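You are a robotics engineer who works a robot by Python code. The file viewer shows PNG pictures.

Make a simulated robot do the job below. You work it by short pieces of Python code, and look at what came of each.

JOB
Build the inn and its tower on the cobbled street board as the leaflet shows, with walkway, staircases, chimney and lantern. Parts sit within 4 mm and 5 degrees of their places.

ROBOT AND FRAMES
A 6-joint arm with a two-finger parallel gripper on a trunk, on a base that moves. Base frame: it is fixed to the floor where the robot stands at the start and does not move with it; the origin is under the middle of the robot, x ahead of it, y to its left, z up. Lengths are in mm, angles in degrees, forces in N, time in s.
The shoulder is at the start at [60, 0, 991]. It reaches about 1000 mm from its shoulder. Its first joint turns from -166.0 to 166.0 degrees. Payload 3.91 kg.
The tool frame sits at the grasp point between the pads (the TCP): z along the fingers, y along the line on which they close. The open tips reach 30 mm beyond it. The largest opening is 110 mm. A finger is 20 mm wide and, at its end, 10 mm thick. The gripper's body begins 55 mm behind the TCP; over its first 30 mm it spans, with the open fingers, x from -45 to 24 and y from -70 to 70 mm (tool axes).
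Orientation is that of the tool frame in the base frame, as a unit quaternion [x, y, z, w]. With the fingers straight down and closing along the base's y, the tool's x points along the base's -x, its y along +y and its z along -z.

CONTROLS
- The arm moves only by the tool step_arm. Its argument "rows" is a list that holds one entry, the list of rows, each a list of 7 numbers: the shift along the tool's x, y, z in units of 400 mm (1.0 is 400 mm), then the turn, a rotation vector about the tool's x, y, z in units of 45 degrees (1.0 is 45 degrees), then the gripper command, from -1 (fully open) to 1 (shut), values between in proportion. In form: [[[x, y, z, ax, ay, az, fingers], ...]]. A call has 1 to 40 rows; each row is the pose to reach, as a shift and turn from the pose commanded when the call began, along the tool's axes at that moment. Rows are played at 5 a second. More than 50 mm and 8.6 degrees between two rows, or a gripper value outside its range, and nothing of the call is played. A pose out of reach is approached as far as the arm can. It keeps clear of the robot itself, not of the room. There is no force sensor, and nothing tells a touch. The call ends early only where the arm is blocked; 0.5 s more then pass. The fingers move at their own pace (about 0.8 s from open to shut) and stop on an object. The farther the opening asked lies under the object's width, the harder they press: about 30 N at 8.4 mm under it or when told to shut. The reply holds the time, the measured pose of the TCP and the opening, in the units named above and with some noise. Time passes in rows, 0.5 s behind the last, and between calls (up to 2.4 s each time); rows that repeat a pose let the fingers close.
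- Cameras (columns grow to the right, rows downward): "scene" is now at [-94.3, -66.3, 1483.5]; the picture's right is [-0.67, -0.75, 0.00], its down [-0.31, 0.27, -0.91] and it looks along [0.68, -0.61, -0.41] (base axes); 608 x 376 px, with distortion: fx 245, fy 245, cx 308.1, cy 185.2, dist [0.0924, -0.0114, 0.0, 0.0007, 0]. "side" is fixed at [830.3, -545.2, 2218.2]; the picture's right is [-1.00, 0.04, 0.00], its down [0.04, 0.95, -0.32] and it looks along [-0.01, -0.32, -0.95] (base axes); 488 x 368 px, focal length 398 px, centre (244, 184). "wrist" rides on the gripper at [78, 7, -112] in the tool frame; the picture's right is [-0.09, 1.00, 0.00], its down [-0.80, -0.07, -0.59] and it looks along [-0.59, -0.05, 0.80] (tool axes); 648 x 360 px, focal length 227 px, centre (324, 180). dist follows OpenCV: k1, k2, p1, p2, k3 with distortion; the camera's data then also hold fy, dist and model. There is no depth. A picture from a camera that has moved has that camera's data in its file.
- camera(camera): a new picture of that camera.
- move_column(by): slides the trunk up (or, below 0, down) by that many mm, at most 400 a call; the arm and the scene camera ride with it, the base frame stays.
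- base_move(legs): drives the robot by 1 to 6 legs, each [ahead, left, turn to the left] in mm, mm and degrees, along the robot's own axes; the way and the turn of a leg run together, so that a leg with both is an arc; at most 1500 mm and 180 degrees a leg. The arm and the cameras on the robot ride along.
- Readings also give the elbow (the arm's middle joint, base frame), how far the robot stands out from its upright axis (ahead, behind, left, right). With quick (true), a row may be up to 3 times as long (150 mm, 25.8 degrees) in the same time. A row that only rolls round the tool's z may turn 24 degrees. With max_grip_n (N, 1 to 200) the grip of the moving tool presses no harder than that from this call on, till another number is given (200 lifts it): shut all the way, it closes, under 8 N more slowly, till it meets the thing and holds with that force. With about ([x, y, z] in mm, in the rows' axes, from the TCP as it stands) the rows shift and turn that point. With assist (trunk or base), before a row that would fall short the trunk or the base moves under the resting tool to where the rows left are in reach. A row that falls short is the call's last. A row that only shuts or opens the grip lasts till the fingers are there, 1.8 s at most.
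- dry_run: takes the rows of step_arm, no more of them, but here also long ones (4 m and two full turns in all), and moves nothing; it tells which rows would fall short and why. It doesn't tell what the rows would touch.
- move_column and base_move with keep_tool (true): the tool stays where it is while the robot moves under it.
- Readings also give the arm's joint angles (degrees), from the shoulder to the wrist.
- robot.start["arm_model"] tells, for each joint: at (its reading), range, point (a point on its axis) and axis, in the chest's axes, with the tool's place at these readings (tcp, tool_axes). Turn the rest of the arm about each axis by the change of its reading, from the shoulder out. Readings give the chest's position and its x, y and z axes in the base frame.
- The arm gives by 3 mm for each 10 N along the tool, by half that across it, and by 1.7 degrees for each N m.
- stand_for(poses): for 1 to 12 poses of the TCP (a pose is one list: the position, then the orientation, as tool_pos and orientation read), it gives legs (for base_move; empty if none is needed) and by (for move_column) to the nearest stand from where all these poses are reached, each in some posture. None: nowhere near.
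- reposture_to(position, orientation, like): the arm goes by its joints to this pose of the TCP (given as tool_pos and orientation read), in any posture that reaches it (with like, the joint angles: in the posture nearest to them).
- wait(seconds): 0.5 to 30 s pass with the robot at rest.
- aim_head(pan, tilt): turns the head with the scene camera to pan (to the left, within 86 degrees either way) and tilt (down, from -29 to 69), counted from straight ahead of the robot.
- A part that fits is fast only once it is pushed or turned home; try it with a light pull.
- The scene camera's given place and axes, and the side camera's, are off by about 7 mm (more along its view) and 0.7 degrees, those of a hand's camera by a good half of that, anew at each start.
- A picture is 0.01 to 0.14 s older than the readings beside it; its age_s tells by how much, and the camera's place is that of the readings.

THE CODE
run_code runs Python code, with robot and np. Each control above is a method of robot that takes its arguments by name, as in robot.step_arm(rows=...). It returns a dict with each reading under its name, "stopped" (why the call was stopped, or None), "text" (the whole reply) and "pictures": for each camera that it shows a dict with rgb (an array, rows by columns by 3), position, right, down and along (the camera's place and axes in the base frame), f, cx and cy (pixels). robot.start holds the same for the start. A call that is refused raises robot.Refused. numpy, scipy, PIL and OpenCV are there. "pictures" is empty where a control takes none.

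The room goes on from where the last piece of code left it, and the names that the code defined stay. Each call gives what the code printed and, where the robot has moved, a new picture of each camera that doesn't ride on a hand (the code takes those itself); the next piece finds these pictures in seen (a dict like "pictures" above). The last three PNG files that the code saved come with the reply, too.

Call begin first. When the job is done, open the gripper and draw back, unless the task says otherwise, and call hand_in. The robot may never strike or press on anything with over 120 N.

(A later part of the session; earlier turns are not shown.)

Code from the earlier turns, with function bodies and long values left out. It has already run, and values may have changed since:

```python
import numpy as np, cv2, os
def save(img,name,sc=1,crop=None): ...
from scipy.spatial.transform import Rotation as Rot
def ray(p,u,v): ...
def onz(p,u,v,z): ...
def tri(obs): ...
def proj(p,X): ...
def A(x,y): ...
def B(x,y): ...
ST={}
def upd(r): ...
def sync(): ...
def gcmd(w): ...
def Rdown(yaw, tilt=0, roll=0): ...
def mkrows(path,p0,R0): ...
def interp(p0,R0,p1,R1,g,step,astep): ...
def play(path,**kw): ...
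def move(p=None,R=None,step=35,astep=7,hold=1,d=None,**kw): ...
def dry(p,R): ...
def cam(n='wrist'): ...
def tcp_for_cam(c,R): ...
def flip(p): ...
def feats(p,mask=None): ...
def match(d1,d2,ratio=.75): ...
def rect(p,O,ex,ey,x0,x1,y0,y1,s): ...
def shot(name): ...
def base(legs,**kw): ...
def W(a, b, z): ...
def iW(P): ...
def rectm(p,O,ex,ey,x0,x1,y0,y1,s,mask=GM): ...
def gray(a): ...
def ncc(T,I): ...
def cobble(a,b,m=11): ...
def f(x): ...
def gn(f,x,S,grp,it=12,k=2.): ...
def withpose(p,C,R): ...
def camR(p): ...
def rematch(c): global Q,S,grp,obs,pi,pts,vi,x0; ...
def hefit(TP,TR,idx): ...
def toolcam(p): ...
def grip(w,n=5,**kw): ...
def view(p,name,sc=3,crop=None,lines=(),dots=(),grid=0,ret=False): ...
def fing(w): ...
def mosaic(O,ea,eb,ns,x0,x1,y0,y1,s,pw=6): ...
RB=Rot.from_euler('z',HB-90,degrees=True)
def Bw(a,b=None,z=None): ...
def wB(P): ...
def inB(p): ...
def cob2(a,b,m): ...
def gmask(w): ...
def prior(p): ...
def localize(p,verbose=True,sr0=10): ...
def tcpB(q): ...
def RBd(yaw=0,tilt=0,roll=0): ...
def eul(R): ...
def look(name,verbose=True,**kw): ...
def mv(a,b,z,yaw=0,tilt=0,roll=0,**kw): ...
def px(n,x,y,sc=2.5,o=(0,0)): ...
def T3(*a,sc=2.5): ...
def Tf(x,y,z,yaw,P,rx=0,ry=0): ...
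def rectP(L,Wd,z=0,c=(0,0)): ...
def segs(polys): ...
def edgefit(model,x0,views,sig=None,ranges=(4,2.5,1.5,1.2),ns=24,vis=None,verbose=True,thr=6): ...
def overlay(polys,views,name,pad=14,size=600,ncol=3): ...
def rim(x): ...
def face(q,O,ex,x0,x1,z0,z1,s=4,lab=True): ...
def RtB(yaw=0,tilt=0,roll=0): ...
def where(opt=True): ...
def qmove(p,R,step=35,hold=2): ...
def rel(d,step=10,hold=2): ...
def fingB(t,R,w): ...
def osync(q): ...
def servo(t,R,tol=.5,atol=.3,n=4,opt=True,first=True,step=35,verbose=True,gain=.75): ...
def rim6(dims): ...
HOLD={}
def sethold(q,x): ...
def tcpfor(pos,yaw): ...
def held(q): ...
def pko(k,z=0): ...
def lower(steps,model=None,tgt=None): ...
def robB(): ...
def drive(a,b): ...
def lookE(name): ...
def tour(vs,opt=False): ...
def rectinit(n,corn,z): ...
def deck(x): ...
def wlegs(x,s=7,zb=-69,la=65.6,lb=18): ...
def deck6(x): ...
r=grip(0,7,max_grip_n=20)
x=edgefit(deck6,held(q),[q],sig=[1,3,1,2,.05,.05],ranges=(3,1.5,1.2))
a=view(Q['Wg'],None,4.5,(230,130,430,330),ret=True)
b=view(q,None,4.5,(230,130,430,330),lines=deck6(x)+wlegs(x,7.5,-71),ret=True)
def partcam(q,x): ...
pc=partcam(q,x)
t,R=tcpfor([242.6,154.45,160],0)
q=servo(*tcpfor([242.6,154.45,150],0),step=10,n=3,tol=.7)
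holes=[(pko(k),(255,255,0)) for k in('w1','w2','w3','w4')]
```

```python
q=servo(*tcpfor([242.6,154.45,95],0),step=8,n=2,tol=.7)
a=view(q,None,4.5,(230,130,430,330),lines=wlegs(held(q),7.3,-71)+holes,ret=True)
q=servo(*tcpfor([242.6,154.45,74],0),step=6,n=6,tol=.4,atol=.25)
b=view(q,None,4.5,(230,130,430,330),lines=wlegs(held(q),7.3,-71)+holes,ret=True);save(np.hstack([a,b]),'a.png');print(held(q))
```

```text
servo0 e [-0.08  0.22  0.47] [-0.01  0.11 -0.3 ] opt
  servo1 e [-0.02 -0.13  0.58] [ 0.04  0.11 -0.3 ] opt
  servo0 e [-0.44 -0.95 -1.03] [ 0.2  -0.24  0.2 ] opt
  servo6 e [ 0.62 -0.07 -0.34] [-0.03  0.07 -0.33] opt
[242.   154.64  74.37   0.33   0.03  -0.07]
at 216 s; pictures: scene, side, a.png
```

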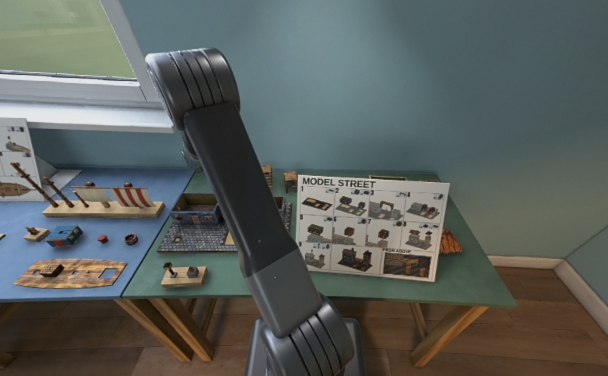

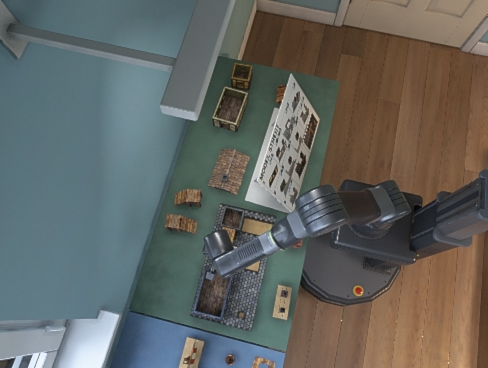

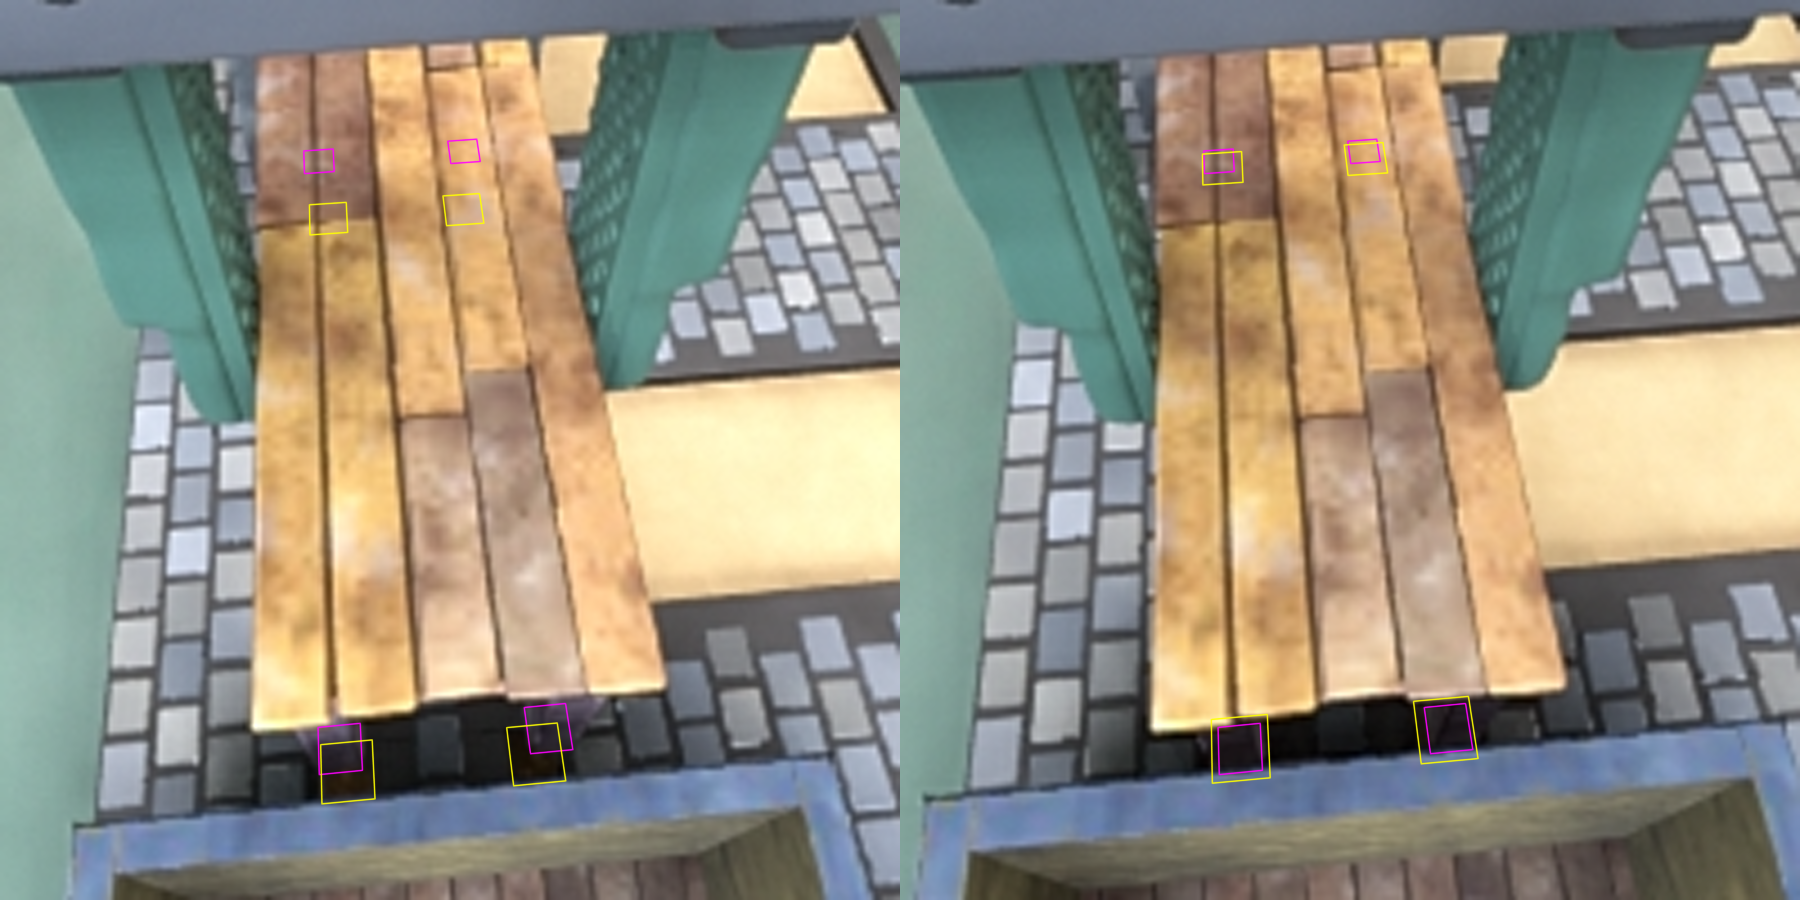

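```python
def slip(q0,q,boxes):
    g0=gray(cv2.resize(q0['rgb'],None,fx=2,fy=2,interpolation=cv2.INTER_CUBIC));g=gray(cv2.resize(q['rgb'],None,fx=2,fy=2,interpolation=cv2.INTER_CUBIC));o=[]
    for u,v,h in boxes:
        u*=2;v*=2;h*=2;r=ncc(g0[v-h:v+h+1,u-h:u+h+1],g[v-h-16:v+h+17,u-h-16:u+h+17]);o.append(None if r is None else np.array(r[:2])/2)
    return o
q0=q;bx=[(315,180,12),(330,220,14),(325,265,14)]
def lowerw(ds,q0,bx):
    for d in ds:
        d=np.array(d,float) if np.ndim(d) else np.array([0,0,-d],float)
        rel(d,step=2,hold=1);q=where();print(f'cmd z {wB(ST["cp"])[2]:.2f} tcp z {q["tb"][2]:.2f} held {held(q)} slip',slip(q0,q,bx))
    return q
q=lowerw([(.4,0,-3.5),2],q0,bx)
```

```text
cmd z 83.88 tcp z 84.52 held [242.33 154.28  71.5    0.32   0.05  -0.06] slip [array([-0.01,  0.02]), array([0.03, 0.  ]), array([-0.01,  0.  ])]
cmd z 81.88 tcp z 81.53 held [242.69 154.82  68.5    0.29   0.02  -0.03] slip [array([-0.02, -0.  ]), array([ 0.02, -0.  ]), array([-0.  , -0.01])]
at 218 s; pictures: scene, side
```

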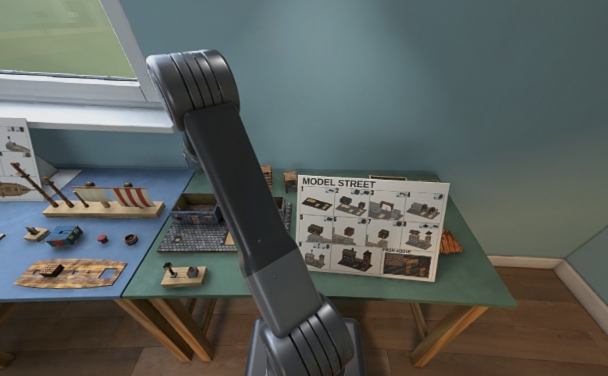

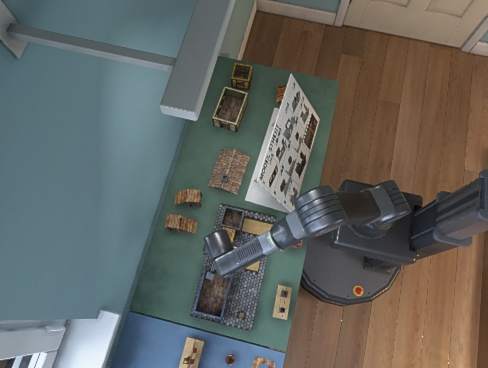

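```python
q=lowerw([1.5,1.2,.8],q0,bx)
```

```text
cmd z 80.38 tcp z 80.57 held [242.84 154.43  67.53   0.3    0.03  -0.01] slip [array([-0.  ,  0.01]), array([0.01, 0.  ]), array([-0.01,  0.  ])]
cmd z 79.18 tcp z 78.80 held [242.39 154.84  65.77   0.3    0.02  -0.05] slip [array([-0.01,  0.01]), array([ 0.01, -0.  ]), array([-0.01, -0.01])]
cmd z 78.38 tcp z 78.56 held [242.06 154.61  65.54   0.3    0.1   -0.04] slip [array([-0.01,  0.  ]), array([ 0.02, -0.01]), array([-0.01, -0.02])]
at 219 s; pictures: scene, side
```

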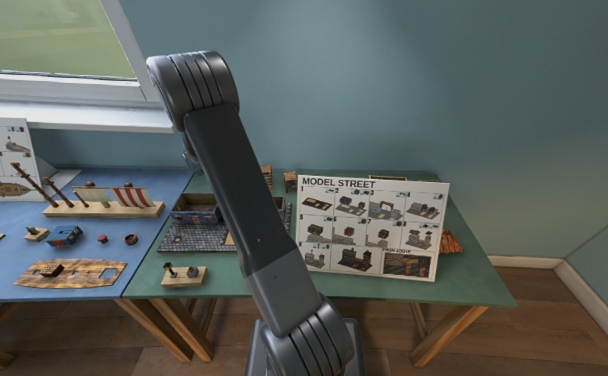

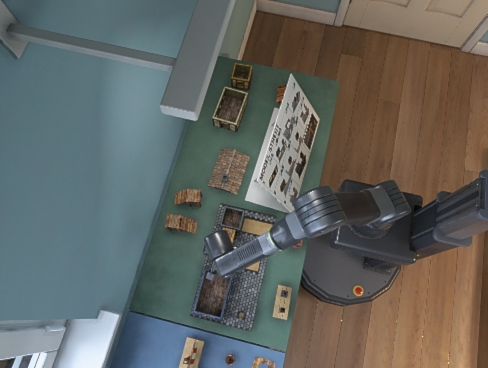

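```python
q=lowerw([1.2],q0,bx)
r=grip(66,6);rel([0,0,50],step=10)
q=look('Wp');osync(q);x=edgefit(deck6,[242.6,154.45,65.5,0,0,0],[q],sig=[3,3,2,2,1,1])
qmove(Bw(240,110,140),RBd(0));q2=look('Wp2');XW=edgefit(deck6,x,[q,q2],sig=[3,3,2,2,1,1])
qmove(Bw(240,40,130),RBd(0,15));q3=look('Wp3')
view(q3,'a.png',3.5,(120,120,560,360),lines=deck6(XW)+holes)
```

```text
cmd z 77.18 tcp z 78.49 held [242.07 154.55  65.46   0.3    0.17  -0.01] slip [array([0.  , 0.01]), array([ 0.01, -0.01]), array([-0.  , -0.03])]
  loc n 217 px 0.042 shift [ 0.59  0.32 -0.41 -0.03  0.1   0.03]
Wp tcp [221.71 153.93 126.03] [-89.68  -0.01  -0.09] w 65.9
fit [242.91 154.56  65.44   0.42   0.18  -0.48] n [64] med px 0.19
  loc n 428 px 0.053 shift [ 0.43 -0.63 -0.23  0.09 -0.08  0.06]
Wp2 tcp [240.76 108.91 140.88] [ 0.1   0.45 -0.14] w 65.9
fit [242.52 154.8   67.55   0.45  -0.45  -0.22] n [64, 33] med px 0.23
  loc n 690 px 0.042 shift [ 0.1   2.1  -0.69 -0.02  0.02  0.01]
Wp3 tcp [240.54  38.72 129.94] [-0.09 15.31  0.  ] w 65.9
at 228 s; pictures: scene, side, a.png
```

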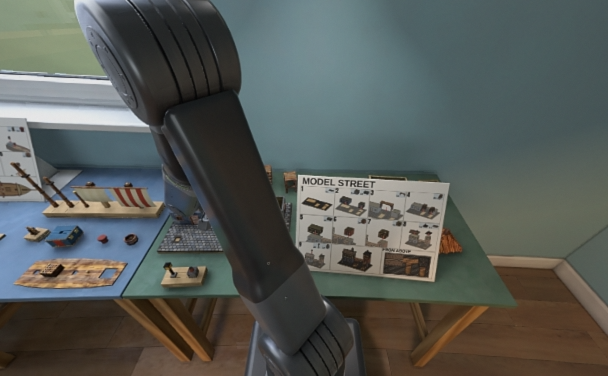

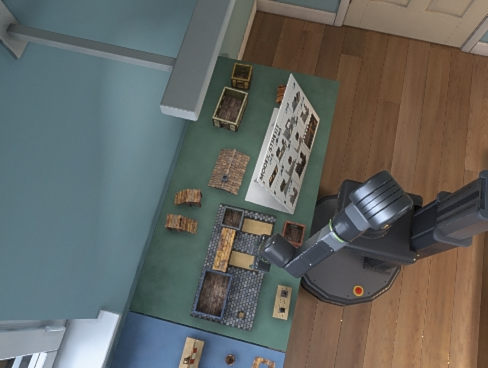

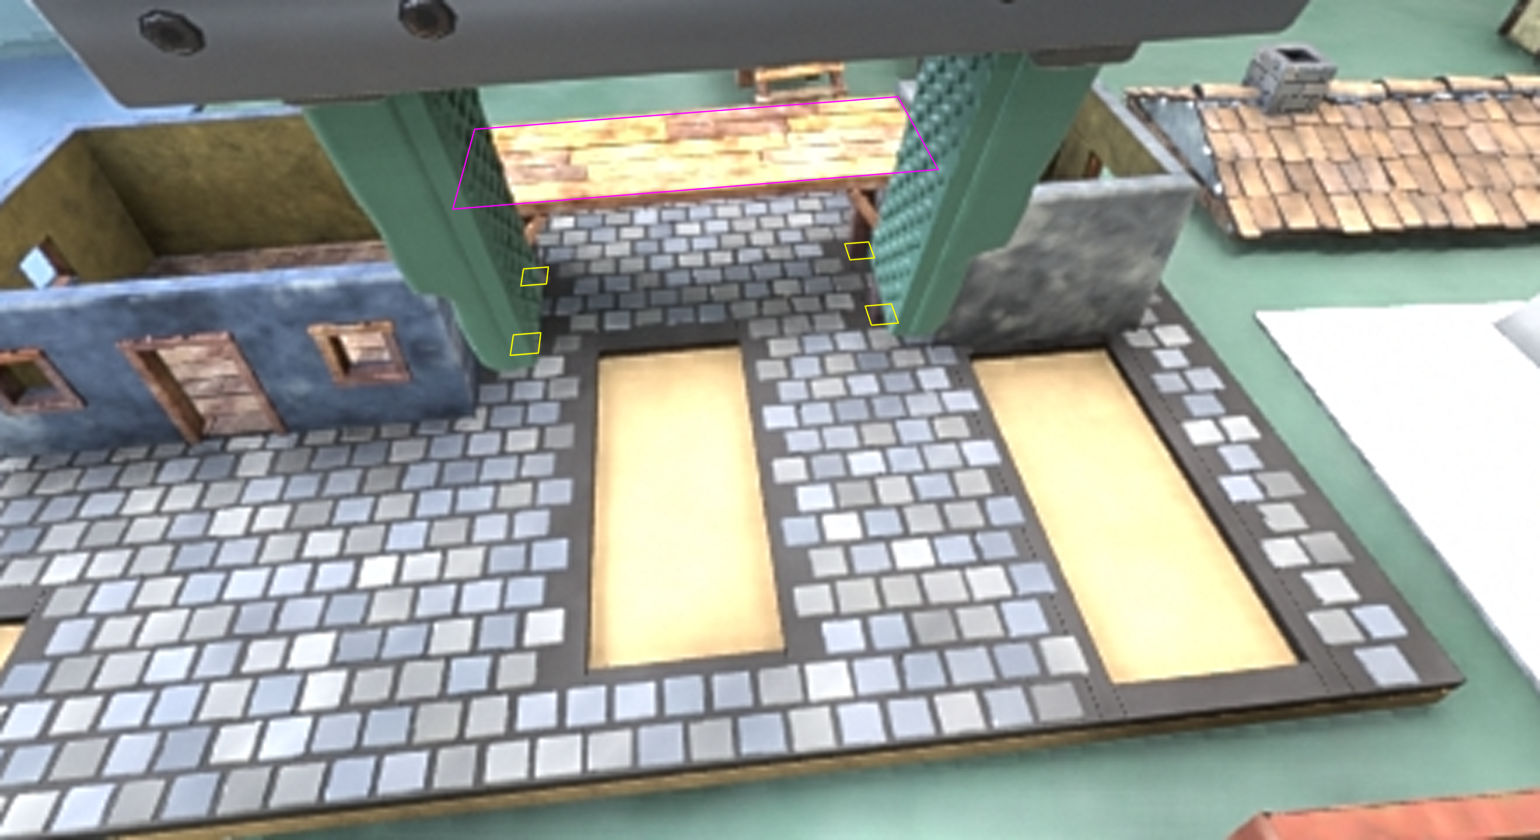

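```python
qmove(Bw(260,150,170),RBd(0));grip(110,4)
tour([('A0',(300,280,135,0,10)),('A1',(340,335,150,0,-12)),('A2',(210,330,115,-85,0)),('A3',(470,335,135,80,0))],opt=True)
for n,f_ in (('A0','a'),('A1','b')):view(Q[n],f_+'.png',5,(200,140,520,340),grid=10)
save(np.hstack([view(Q[n],None,4.5,(220,135,420,345),grid=10,ret=True) for n in('A2','A3')]),'c.png')
```

```text
loc fail 0
A0 tcp [301.65 279.63 136.08] [ 0.07 10.   -0.21] w 109.6
A0 [301.65 279.63 136.08] [-24.0, 49.6, 0.0, 68.8, -5.2, 52.5, 26.6]
  loc fail 0
A1 tcp [339.07 334.5  149.28] [ -0.04 -11.95   0.04] w 109.6
A1 [339.07 334.5  149.28] [-16.8, 64.3, 0.0, 35.6, 3.4, 91.4, 16.4]
  loc n 217 px 0.072 shift [-0.49 -0.37  0.85  0.05 -0.12  0.04]
A2 tcp [210.25 329.97 115.39] [-85.26   0.13   0.04] w 109.6
A2 [210.25 329.97 115.39] [-27.9, 64.9, 0.0, 40.1, -0.1, 74.9, 113.0]
  loc n 190 px 0.073 shift [-1.03  1.16  1.54 -0.01 -0.05  0.17]
A3 tcp [470.12 334.88 135.95] [79.81 -0.01 -0.15] w 109.6
A3 [470.12 334.88 135.95] [-6.8, 56.7, 0.0, 53.4, 0.0, 69.7, -73.1]
at 242 s; pictures: scene, side, a.png, b.png, c.png
```

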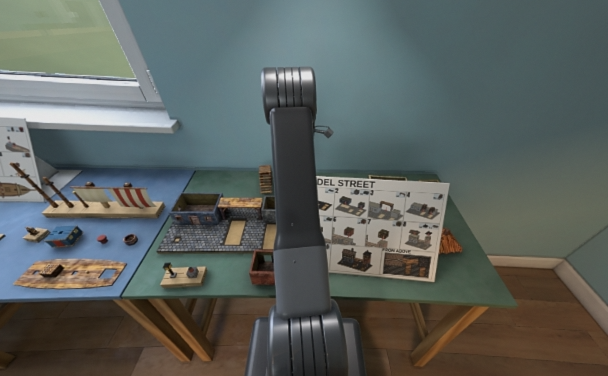

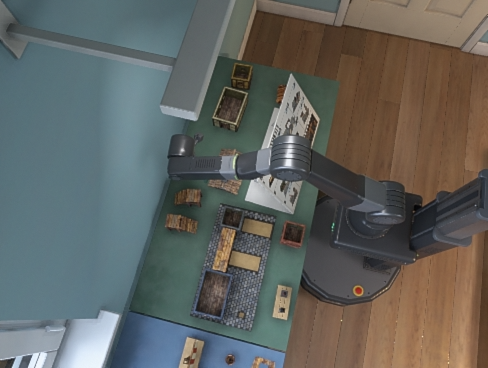

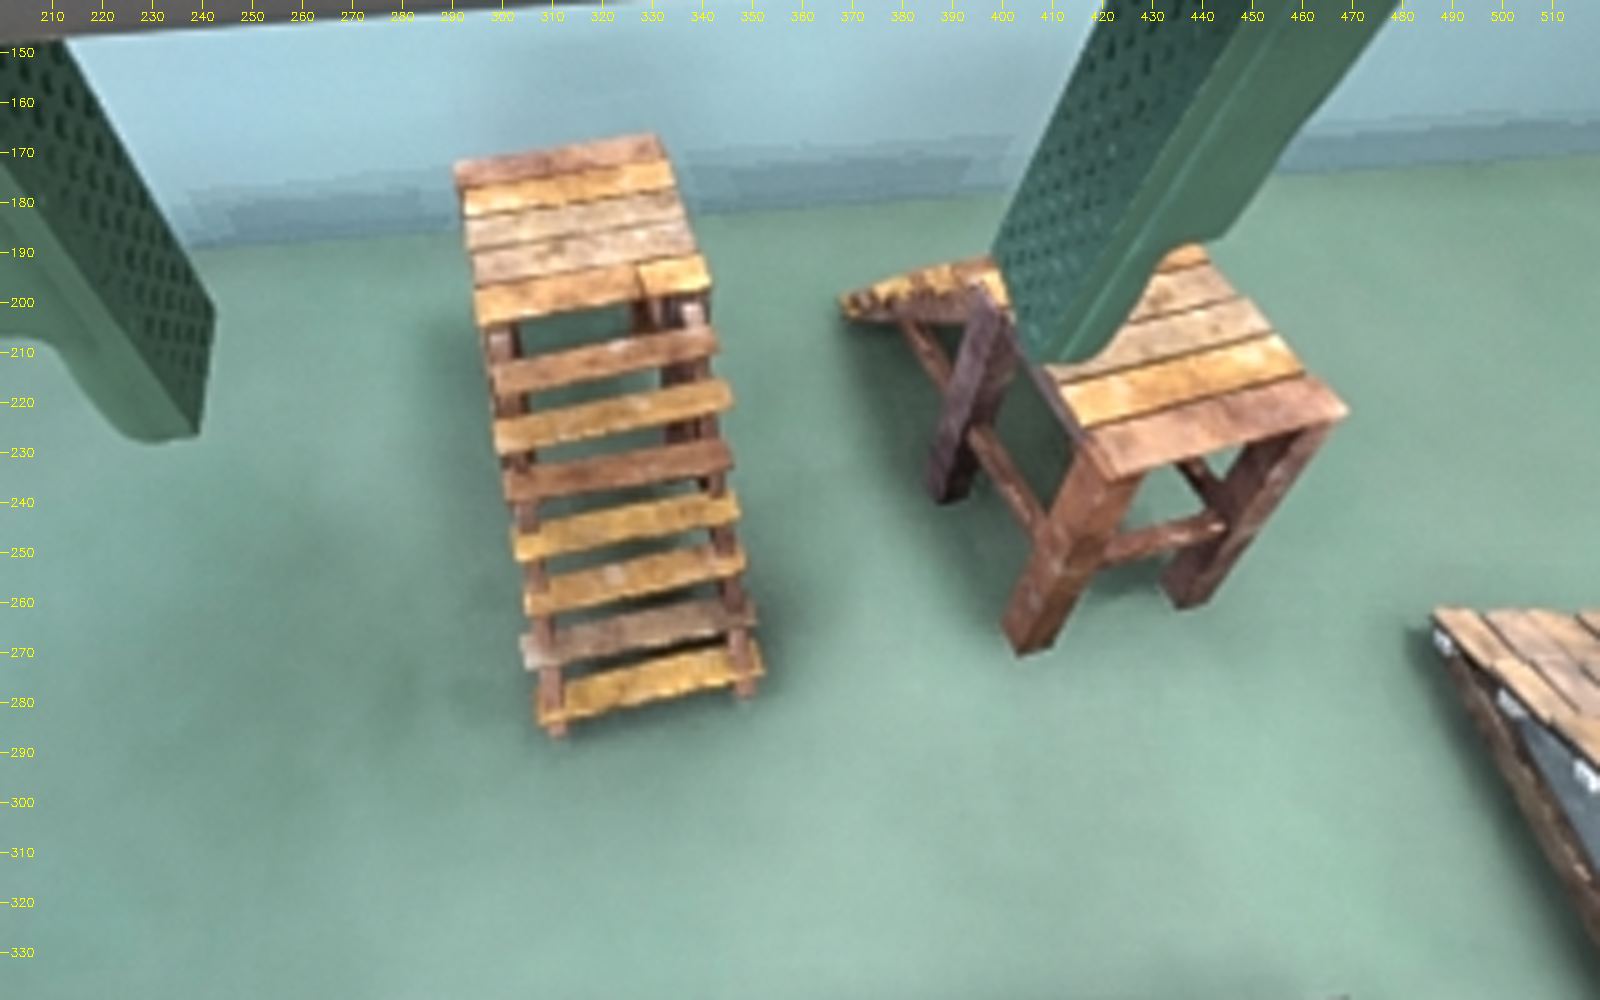

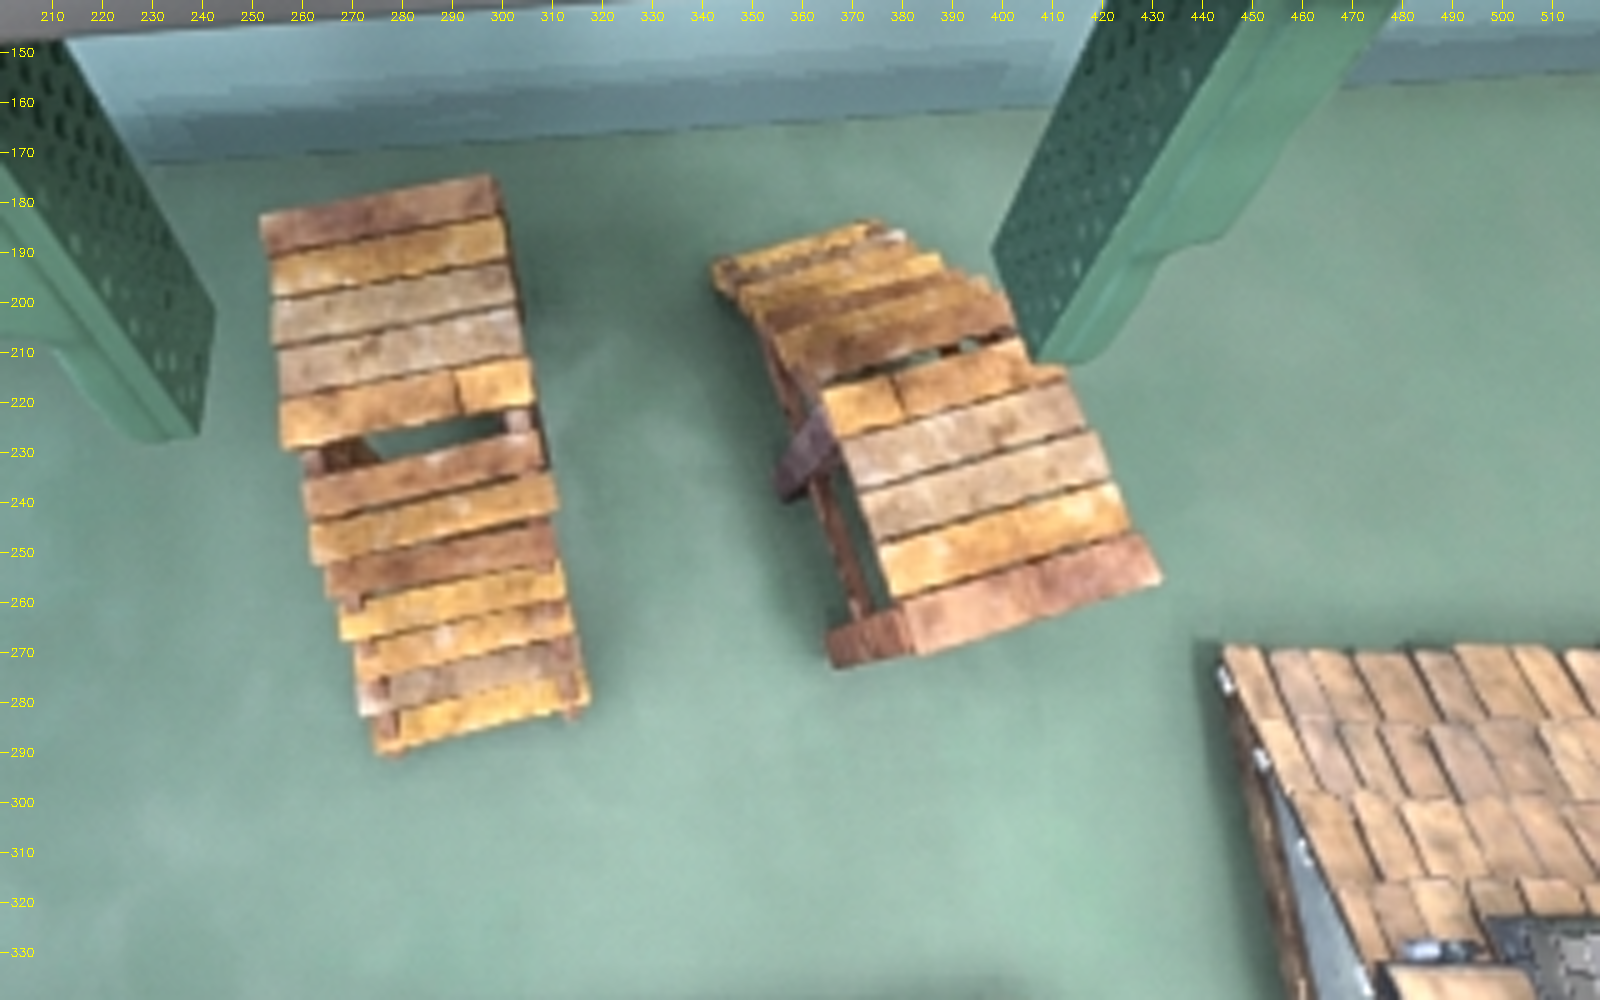

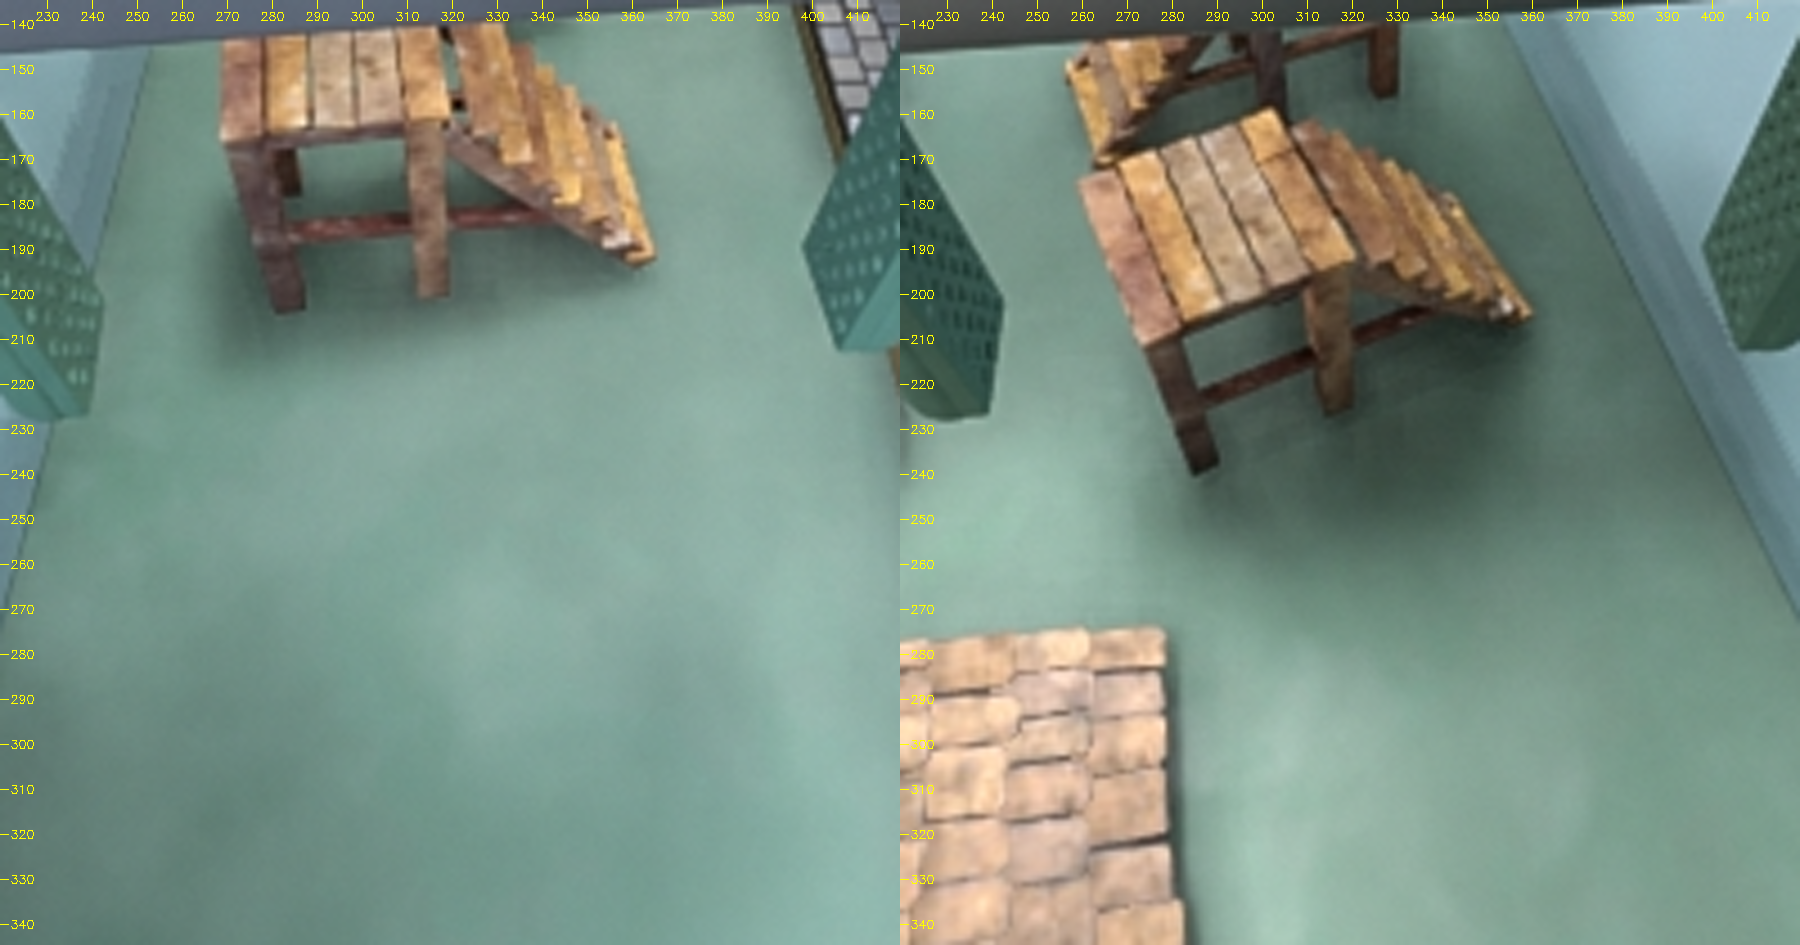

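```python
o1=(200,140);o2=(220,135)
def a0(x,y):return('A0',x,y,5,o1)
def a1(x,y):return('A1',x,y,5,o1)
def a2(x,y):return('A2',x,y,4.5,o2)
def a3(x,y):return('A3',x-900,y,4.5,o2)
BL=T3(a0(454,162),a1(259,214),a2(221,141));BR=T3(a0(658,133),a1(494,173));FL=T3(a0(478,326),a1(282,449),a2(448,118));FR=T3(a0(711,287),a1(534,403))
c_=(BL+BR+FL+FR)/4;ex=(BR-BL+FR-FL);yaw=np.degrees(np.arctan2(ex[1],ex[0]));print(c_,yaw)
vs=[Q[n] for n in('A0','A1','A2','A3','I3')]
xa=edgefit(deck,[*c_,yaw,44,44],vs[:3]+vs[4:],ranges=(2,1.5,1.2))
B1=T3(a0(1116,480),a1(915,656));B2=T3(a0(1349,409),a1(1163,578),a3(1145,343));B3=T3(a1(823,388),a3(1273,107));B4=T3(a1(1023,338),a3(1355,260))
c_=(B1+B2+B3+B4)/4;ex=(B1-B2+B3-B4);yaw=np.degrees(np.arctan2(ex[1],ex[0]));print(c_,yaw)
xb=edgefit(deck,[*c_,yaw,44,44],[Q['A0'],Q['A1'],Q['A3'],Q['I3']],ranges=(2,1.5,1.2))
def inpart(x,k,z):
    q_,u,v=px(*k);return onz(partcam(q_,x[:4]),u,v,z-x[2])
print('A feet')
for k in [a0(560,738),a1(392,758),a2(640,268),a0(746,699),a1(573,721),a2(274,313),a2(304,310),a2(420,298),a2(449,296)]:print(k[:3],inpart(xa,k,-14.3))
print('B feet')
for k in [a0(1018,658),a0(1053,650),a0(1003,625),a0(1177,609),a0(1208,602),a1(835,670),a3(1196,476),a3(1220,465),a3(1327,415),a3(1353,408)]:print(k[:3],inpart(xb,k,-14.3))
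print('treads');
for k in [(a0(540,727),a1(378,755),a2(655,259)),(a0(764,675),a1(591,703))]:
    P=T3(*k);print(Rot.from_euler('z',-xa[3],degrees=True).apply(P-xa[:3]))
```

```text
[271.1  381.04  58.64] [0.7, 0.6, 0.8]
[318.94 386.64  57.66] [0.1, 0.1]
[277.19 332.5   57.95] [0.9, 0.7, 1.4]
[324.44 336.79  58.17] [0.0, 0.0]
[297.92 359.24  58.11] 5.940283121249054
fit [298.04 359.27  59.04   6.45  46.88  48.19] n [79, 93, 31, 69] med px 0.34
[388.76 286.04  56.89] [0.3, 0.3]
[435.56 295.88  58.51] [0.3, 1.1, 1.2]
[379.91 335.33  59.86] [0.8, 0.8]
[423.6  344.08  52.92] [1.0, 1.0]
[406.96 315.33  57.04] -168.39238075989198
fit [ 407.1   314.87   58.45 -169.43   47.28   48.04] n [41, 56, 71, 38] med px 0.26
A feet
('A0', 560, 738) [-19.88 -78.54 -73.34]
('A1', 392, 758) [-22.46 -80.54 -73.34]
('A2', 640, 268) [-20.87 -75.48 -73.34]
('A0', 746, 699) [ 20.34 -78.61 -73.34]
('A1', 573, 721) [ 19.1  -81.22 -73.34]
('A2', 274, 313) [-23.01  25.68 -73.34]
('A2', 304, 310) [-23.05  17.6  -73.34]
('A2', 420, 298) [-23.11 -13.91 -73.34]
('A2', 449, 296) [-23.43 -21.83 -73.34]
B feet
('A0', 1018, 658) [ 24.32  24.02 -72.75]
('A0', 1053, 650) [ 16.07  24.5  -72.75]
('A0', 1003, 625) [ 23.71  16.4  -72.75]
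('A0', 1177, 609) [-15.58  23.68 -72.75]
('A0', 1208, 602) [-23.27  24.14 -72.75]
('A1', 835, 670) [ 24.    24.75 -72.75]
('A3', 296, 476) [-24.6   22.23 -72.75]
('A3', 320, 465) [-24.52  15.44 -72.75]
('A3', 427, 415) [-23.89 -16.09 -72.75]
('A3', 453, 408) [-25.13 -23.39 -72.75]
treads
[283.34 278.42  -6.27] [0.1, 0.8, 0.7]
[-23.69 -78.68 -65.31]
[330.53 284.06  -4.71] [0.1, 0.1]
[ 23.83 -78.38 -63.75]
at 242 s; pictures: none, as the robot has not moved
```

```python
HS=72.5
def stair(x):
    T=lambda P:Tf(*x[:4],P,*(x[4:6] if len(x)==6 else (0,0)))
    L=[T(rectP(47.5,48))]+[T(rectP(8,8,-HS,(sa*20,sb*20))) for sa in(-1,1) for sb in(-1,1)]
    L+=[T([[-24,-78.5,-64.5],[24,-78.5,-64.5]]),T(rectP(48,105,-HS,(0,-28.5)))]
    return L
xa6=[*xa[:2],58.3,xa[3],0,0];xb6=[*xb[:2],58.3,xb[3],0,0]
overlay(stair(xa6)+stair(xb6),[Q[n] for n in('A0','A1','I3','I1')],'a.png',size=900,ncol=2,pad=6)
sync();qmove(Bw(330,320,150),RBd(6));grip(68,4)
g=Tf(*xa6[:4],[0,-13,0]);R=RtB(xa6[3])
q=servo([g[0],g[1],105],R,opt=False,tol=1.2,n=2,step=15)
view(q,'b.png',5,(230,130,430,330),lines=stair(xa6))
```

```text
A0 origin [284 160] scale 4.5
A1 origin [246 168] scale 4.5
I3 origin [364 184] scale 3.5
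I1 origin [415 172] scale 4.0
  servo0 e [ 2.09  0.28 -1.88] [ 0.22  0.04 -0.29] enc
  servo2 e [-0.33 -0.    0.62] [-0.25  0.07  0.29] enc
at 251 s; pictures: scene, side, a.png, b.png
```

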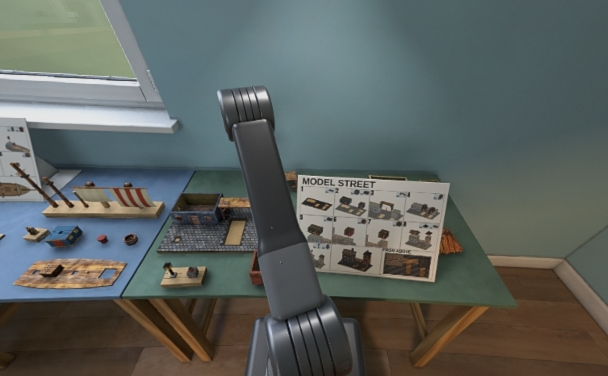

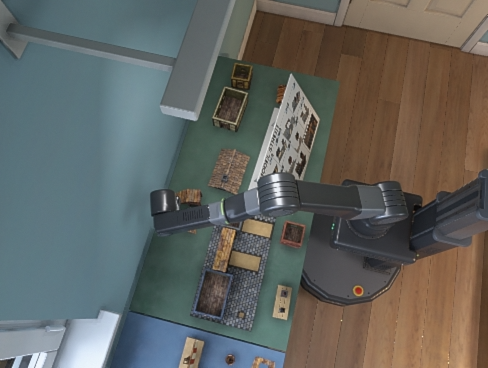

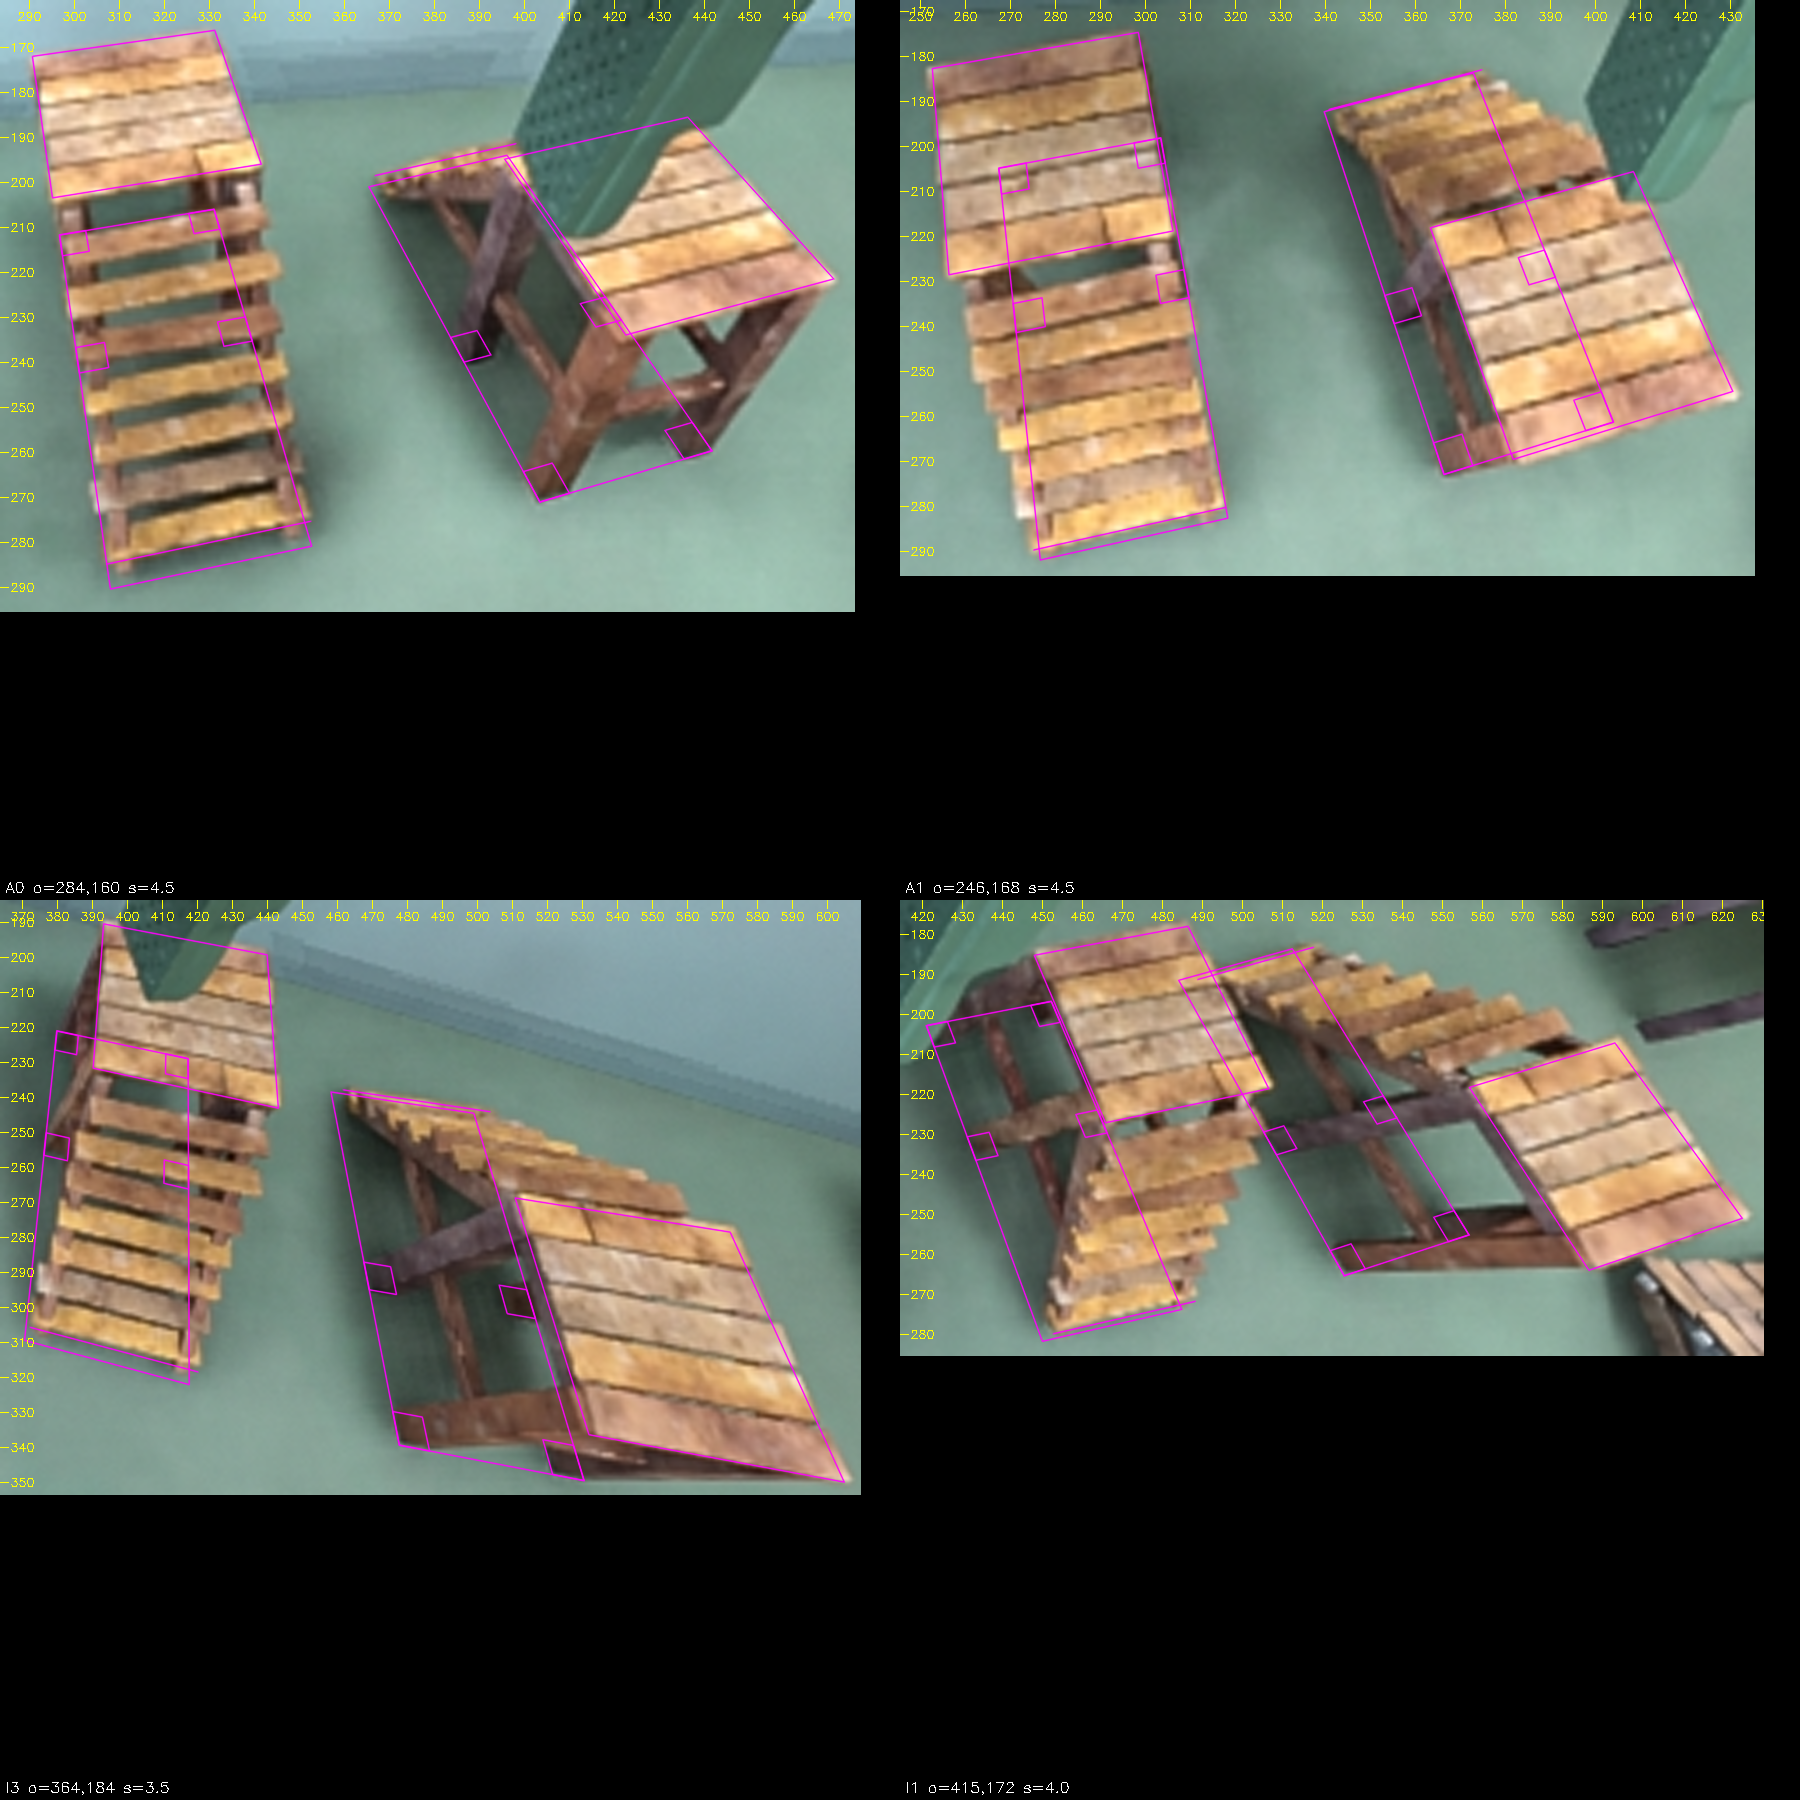

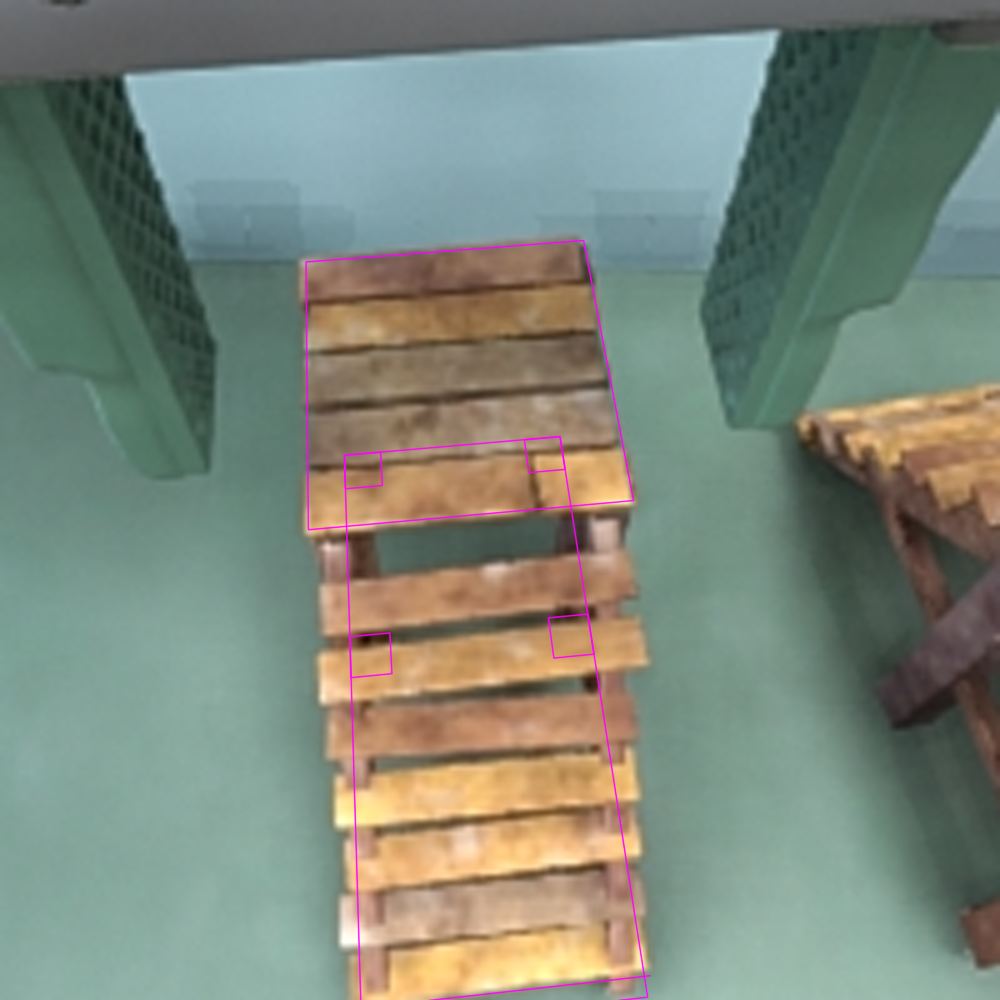

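```python
def stairE(x):
    T=lambda P:Tf(*x[:4],P,x[4],x[5])
    return [T(rectP(47.5,48)),T([[-16,-78.5,-64.5],[16,-78.5,-64.5]])]
q=servo([g[0],g[1],71],R,opt=False,tol=1,n=2,step=8);Q['Apre']=q
x=edgefit(stairE,xa6,[q],sig=[3,3,.5,2,.02,.02],ranges=(3,1.5,1.2));sethold(q,x);a=view(q,None,4,(240,130,420,350),lines=stair(x),ret=True)
r=grip(0,7,max_grip_n=20);print(r['gripper_width'])
sync();rel([0,-10,50],step=10);q=where();Q['Ah']=q;print(ST['w'])
x=edgefit(stairE,held(q),[q],sig=[3,3,1,2,.3,.3],ranges=(3,1.5,1.2));sethold(q,x)
b=view(q,None,4,(240,130,420,350),lines=stair(x),ret=True);save(np.hstack([a,b]),'a.png')
```

```text
servo0 e [ 0.74  0.62 -0.08] [-0.09 -0.13 -0.17] enc
fit [297.78 358.27  60.03   6.67   1.36   0.  ] n [117] med px 0.22
hold [-12.54  -0.5   11.08] [-178.75    0.12  -90.05]
49.1
49.1
fit [297.62 349.24 108.75   7.44   1.05   0.01] n [89] med px 0.18
hold [-12.53   0.32  11.3 ] [-178.84   -0.13  -90.81]
at 257 s; pictures: scene, side, a.png
```

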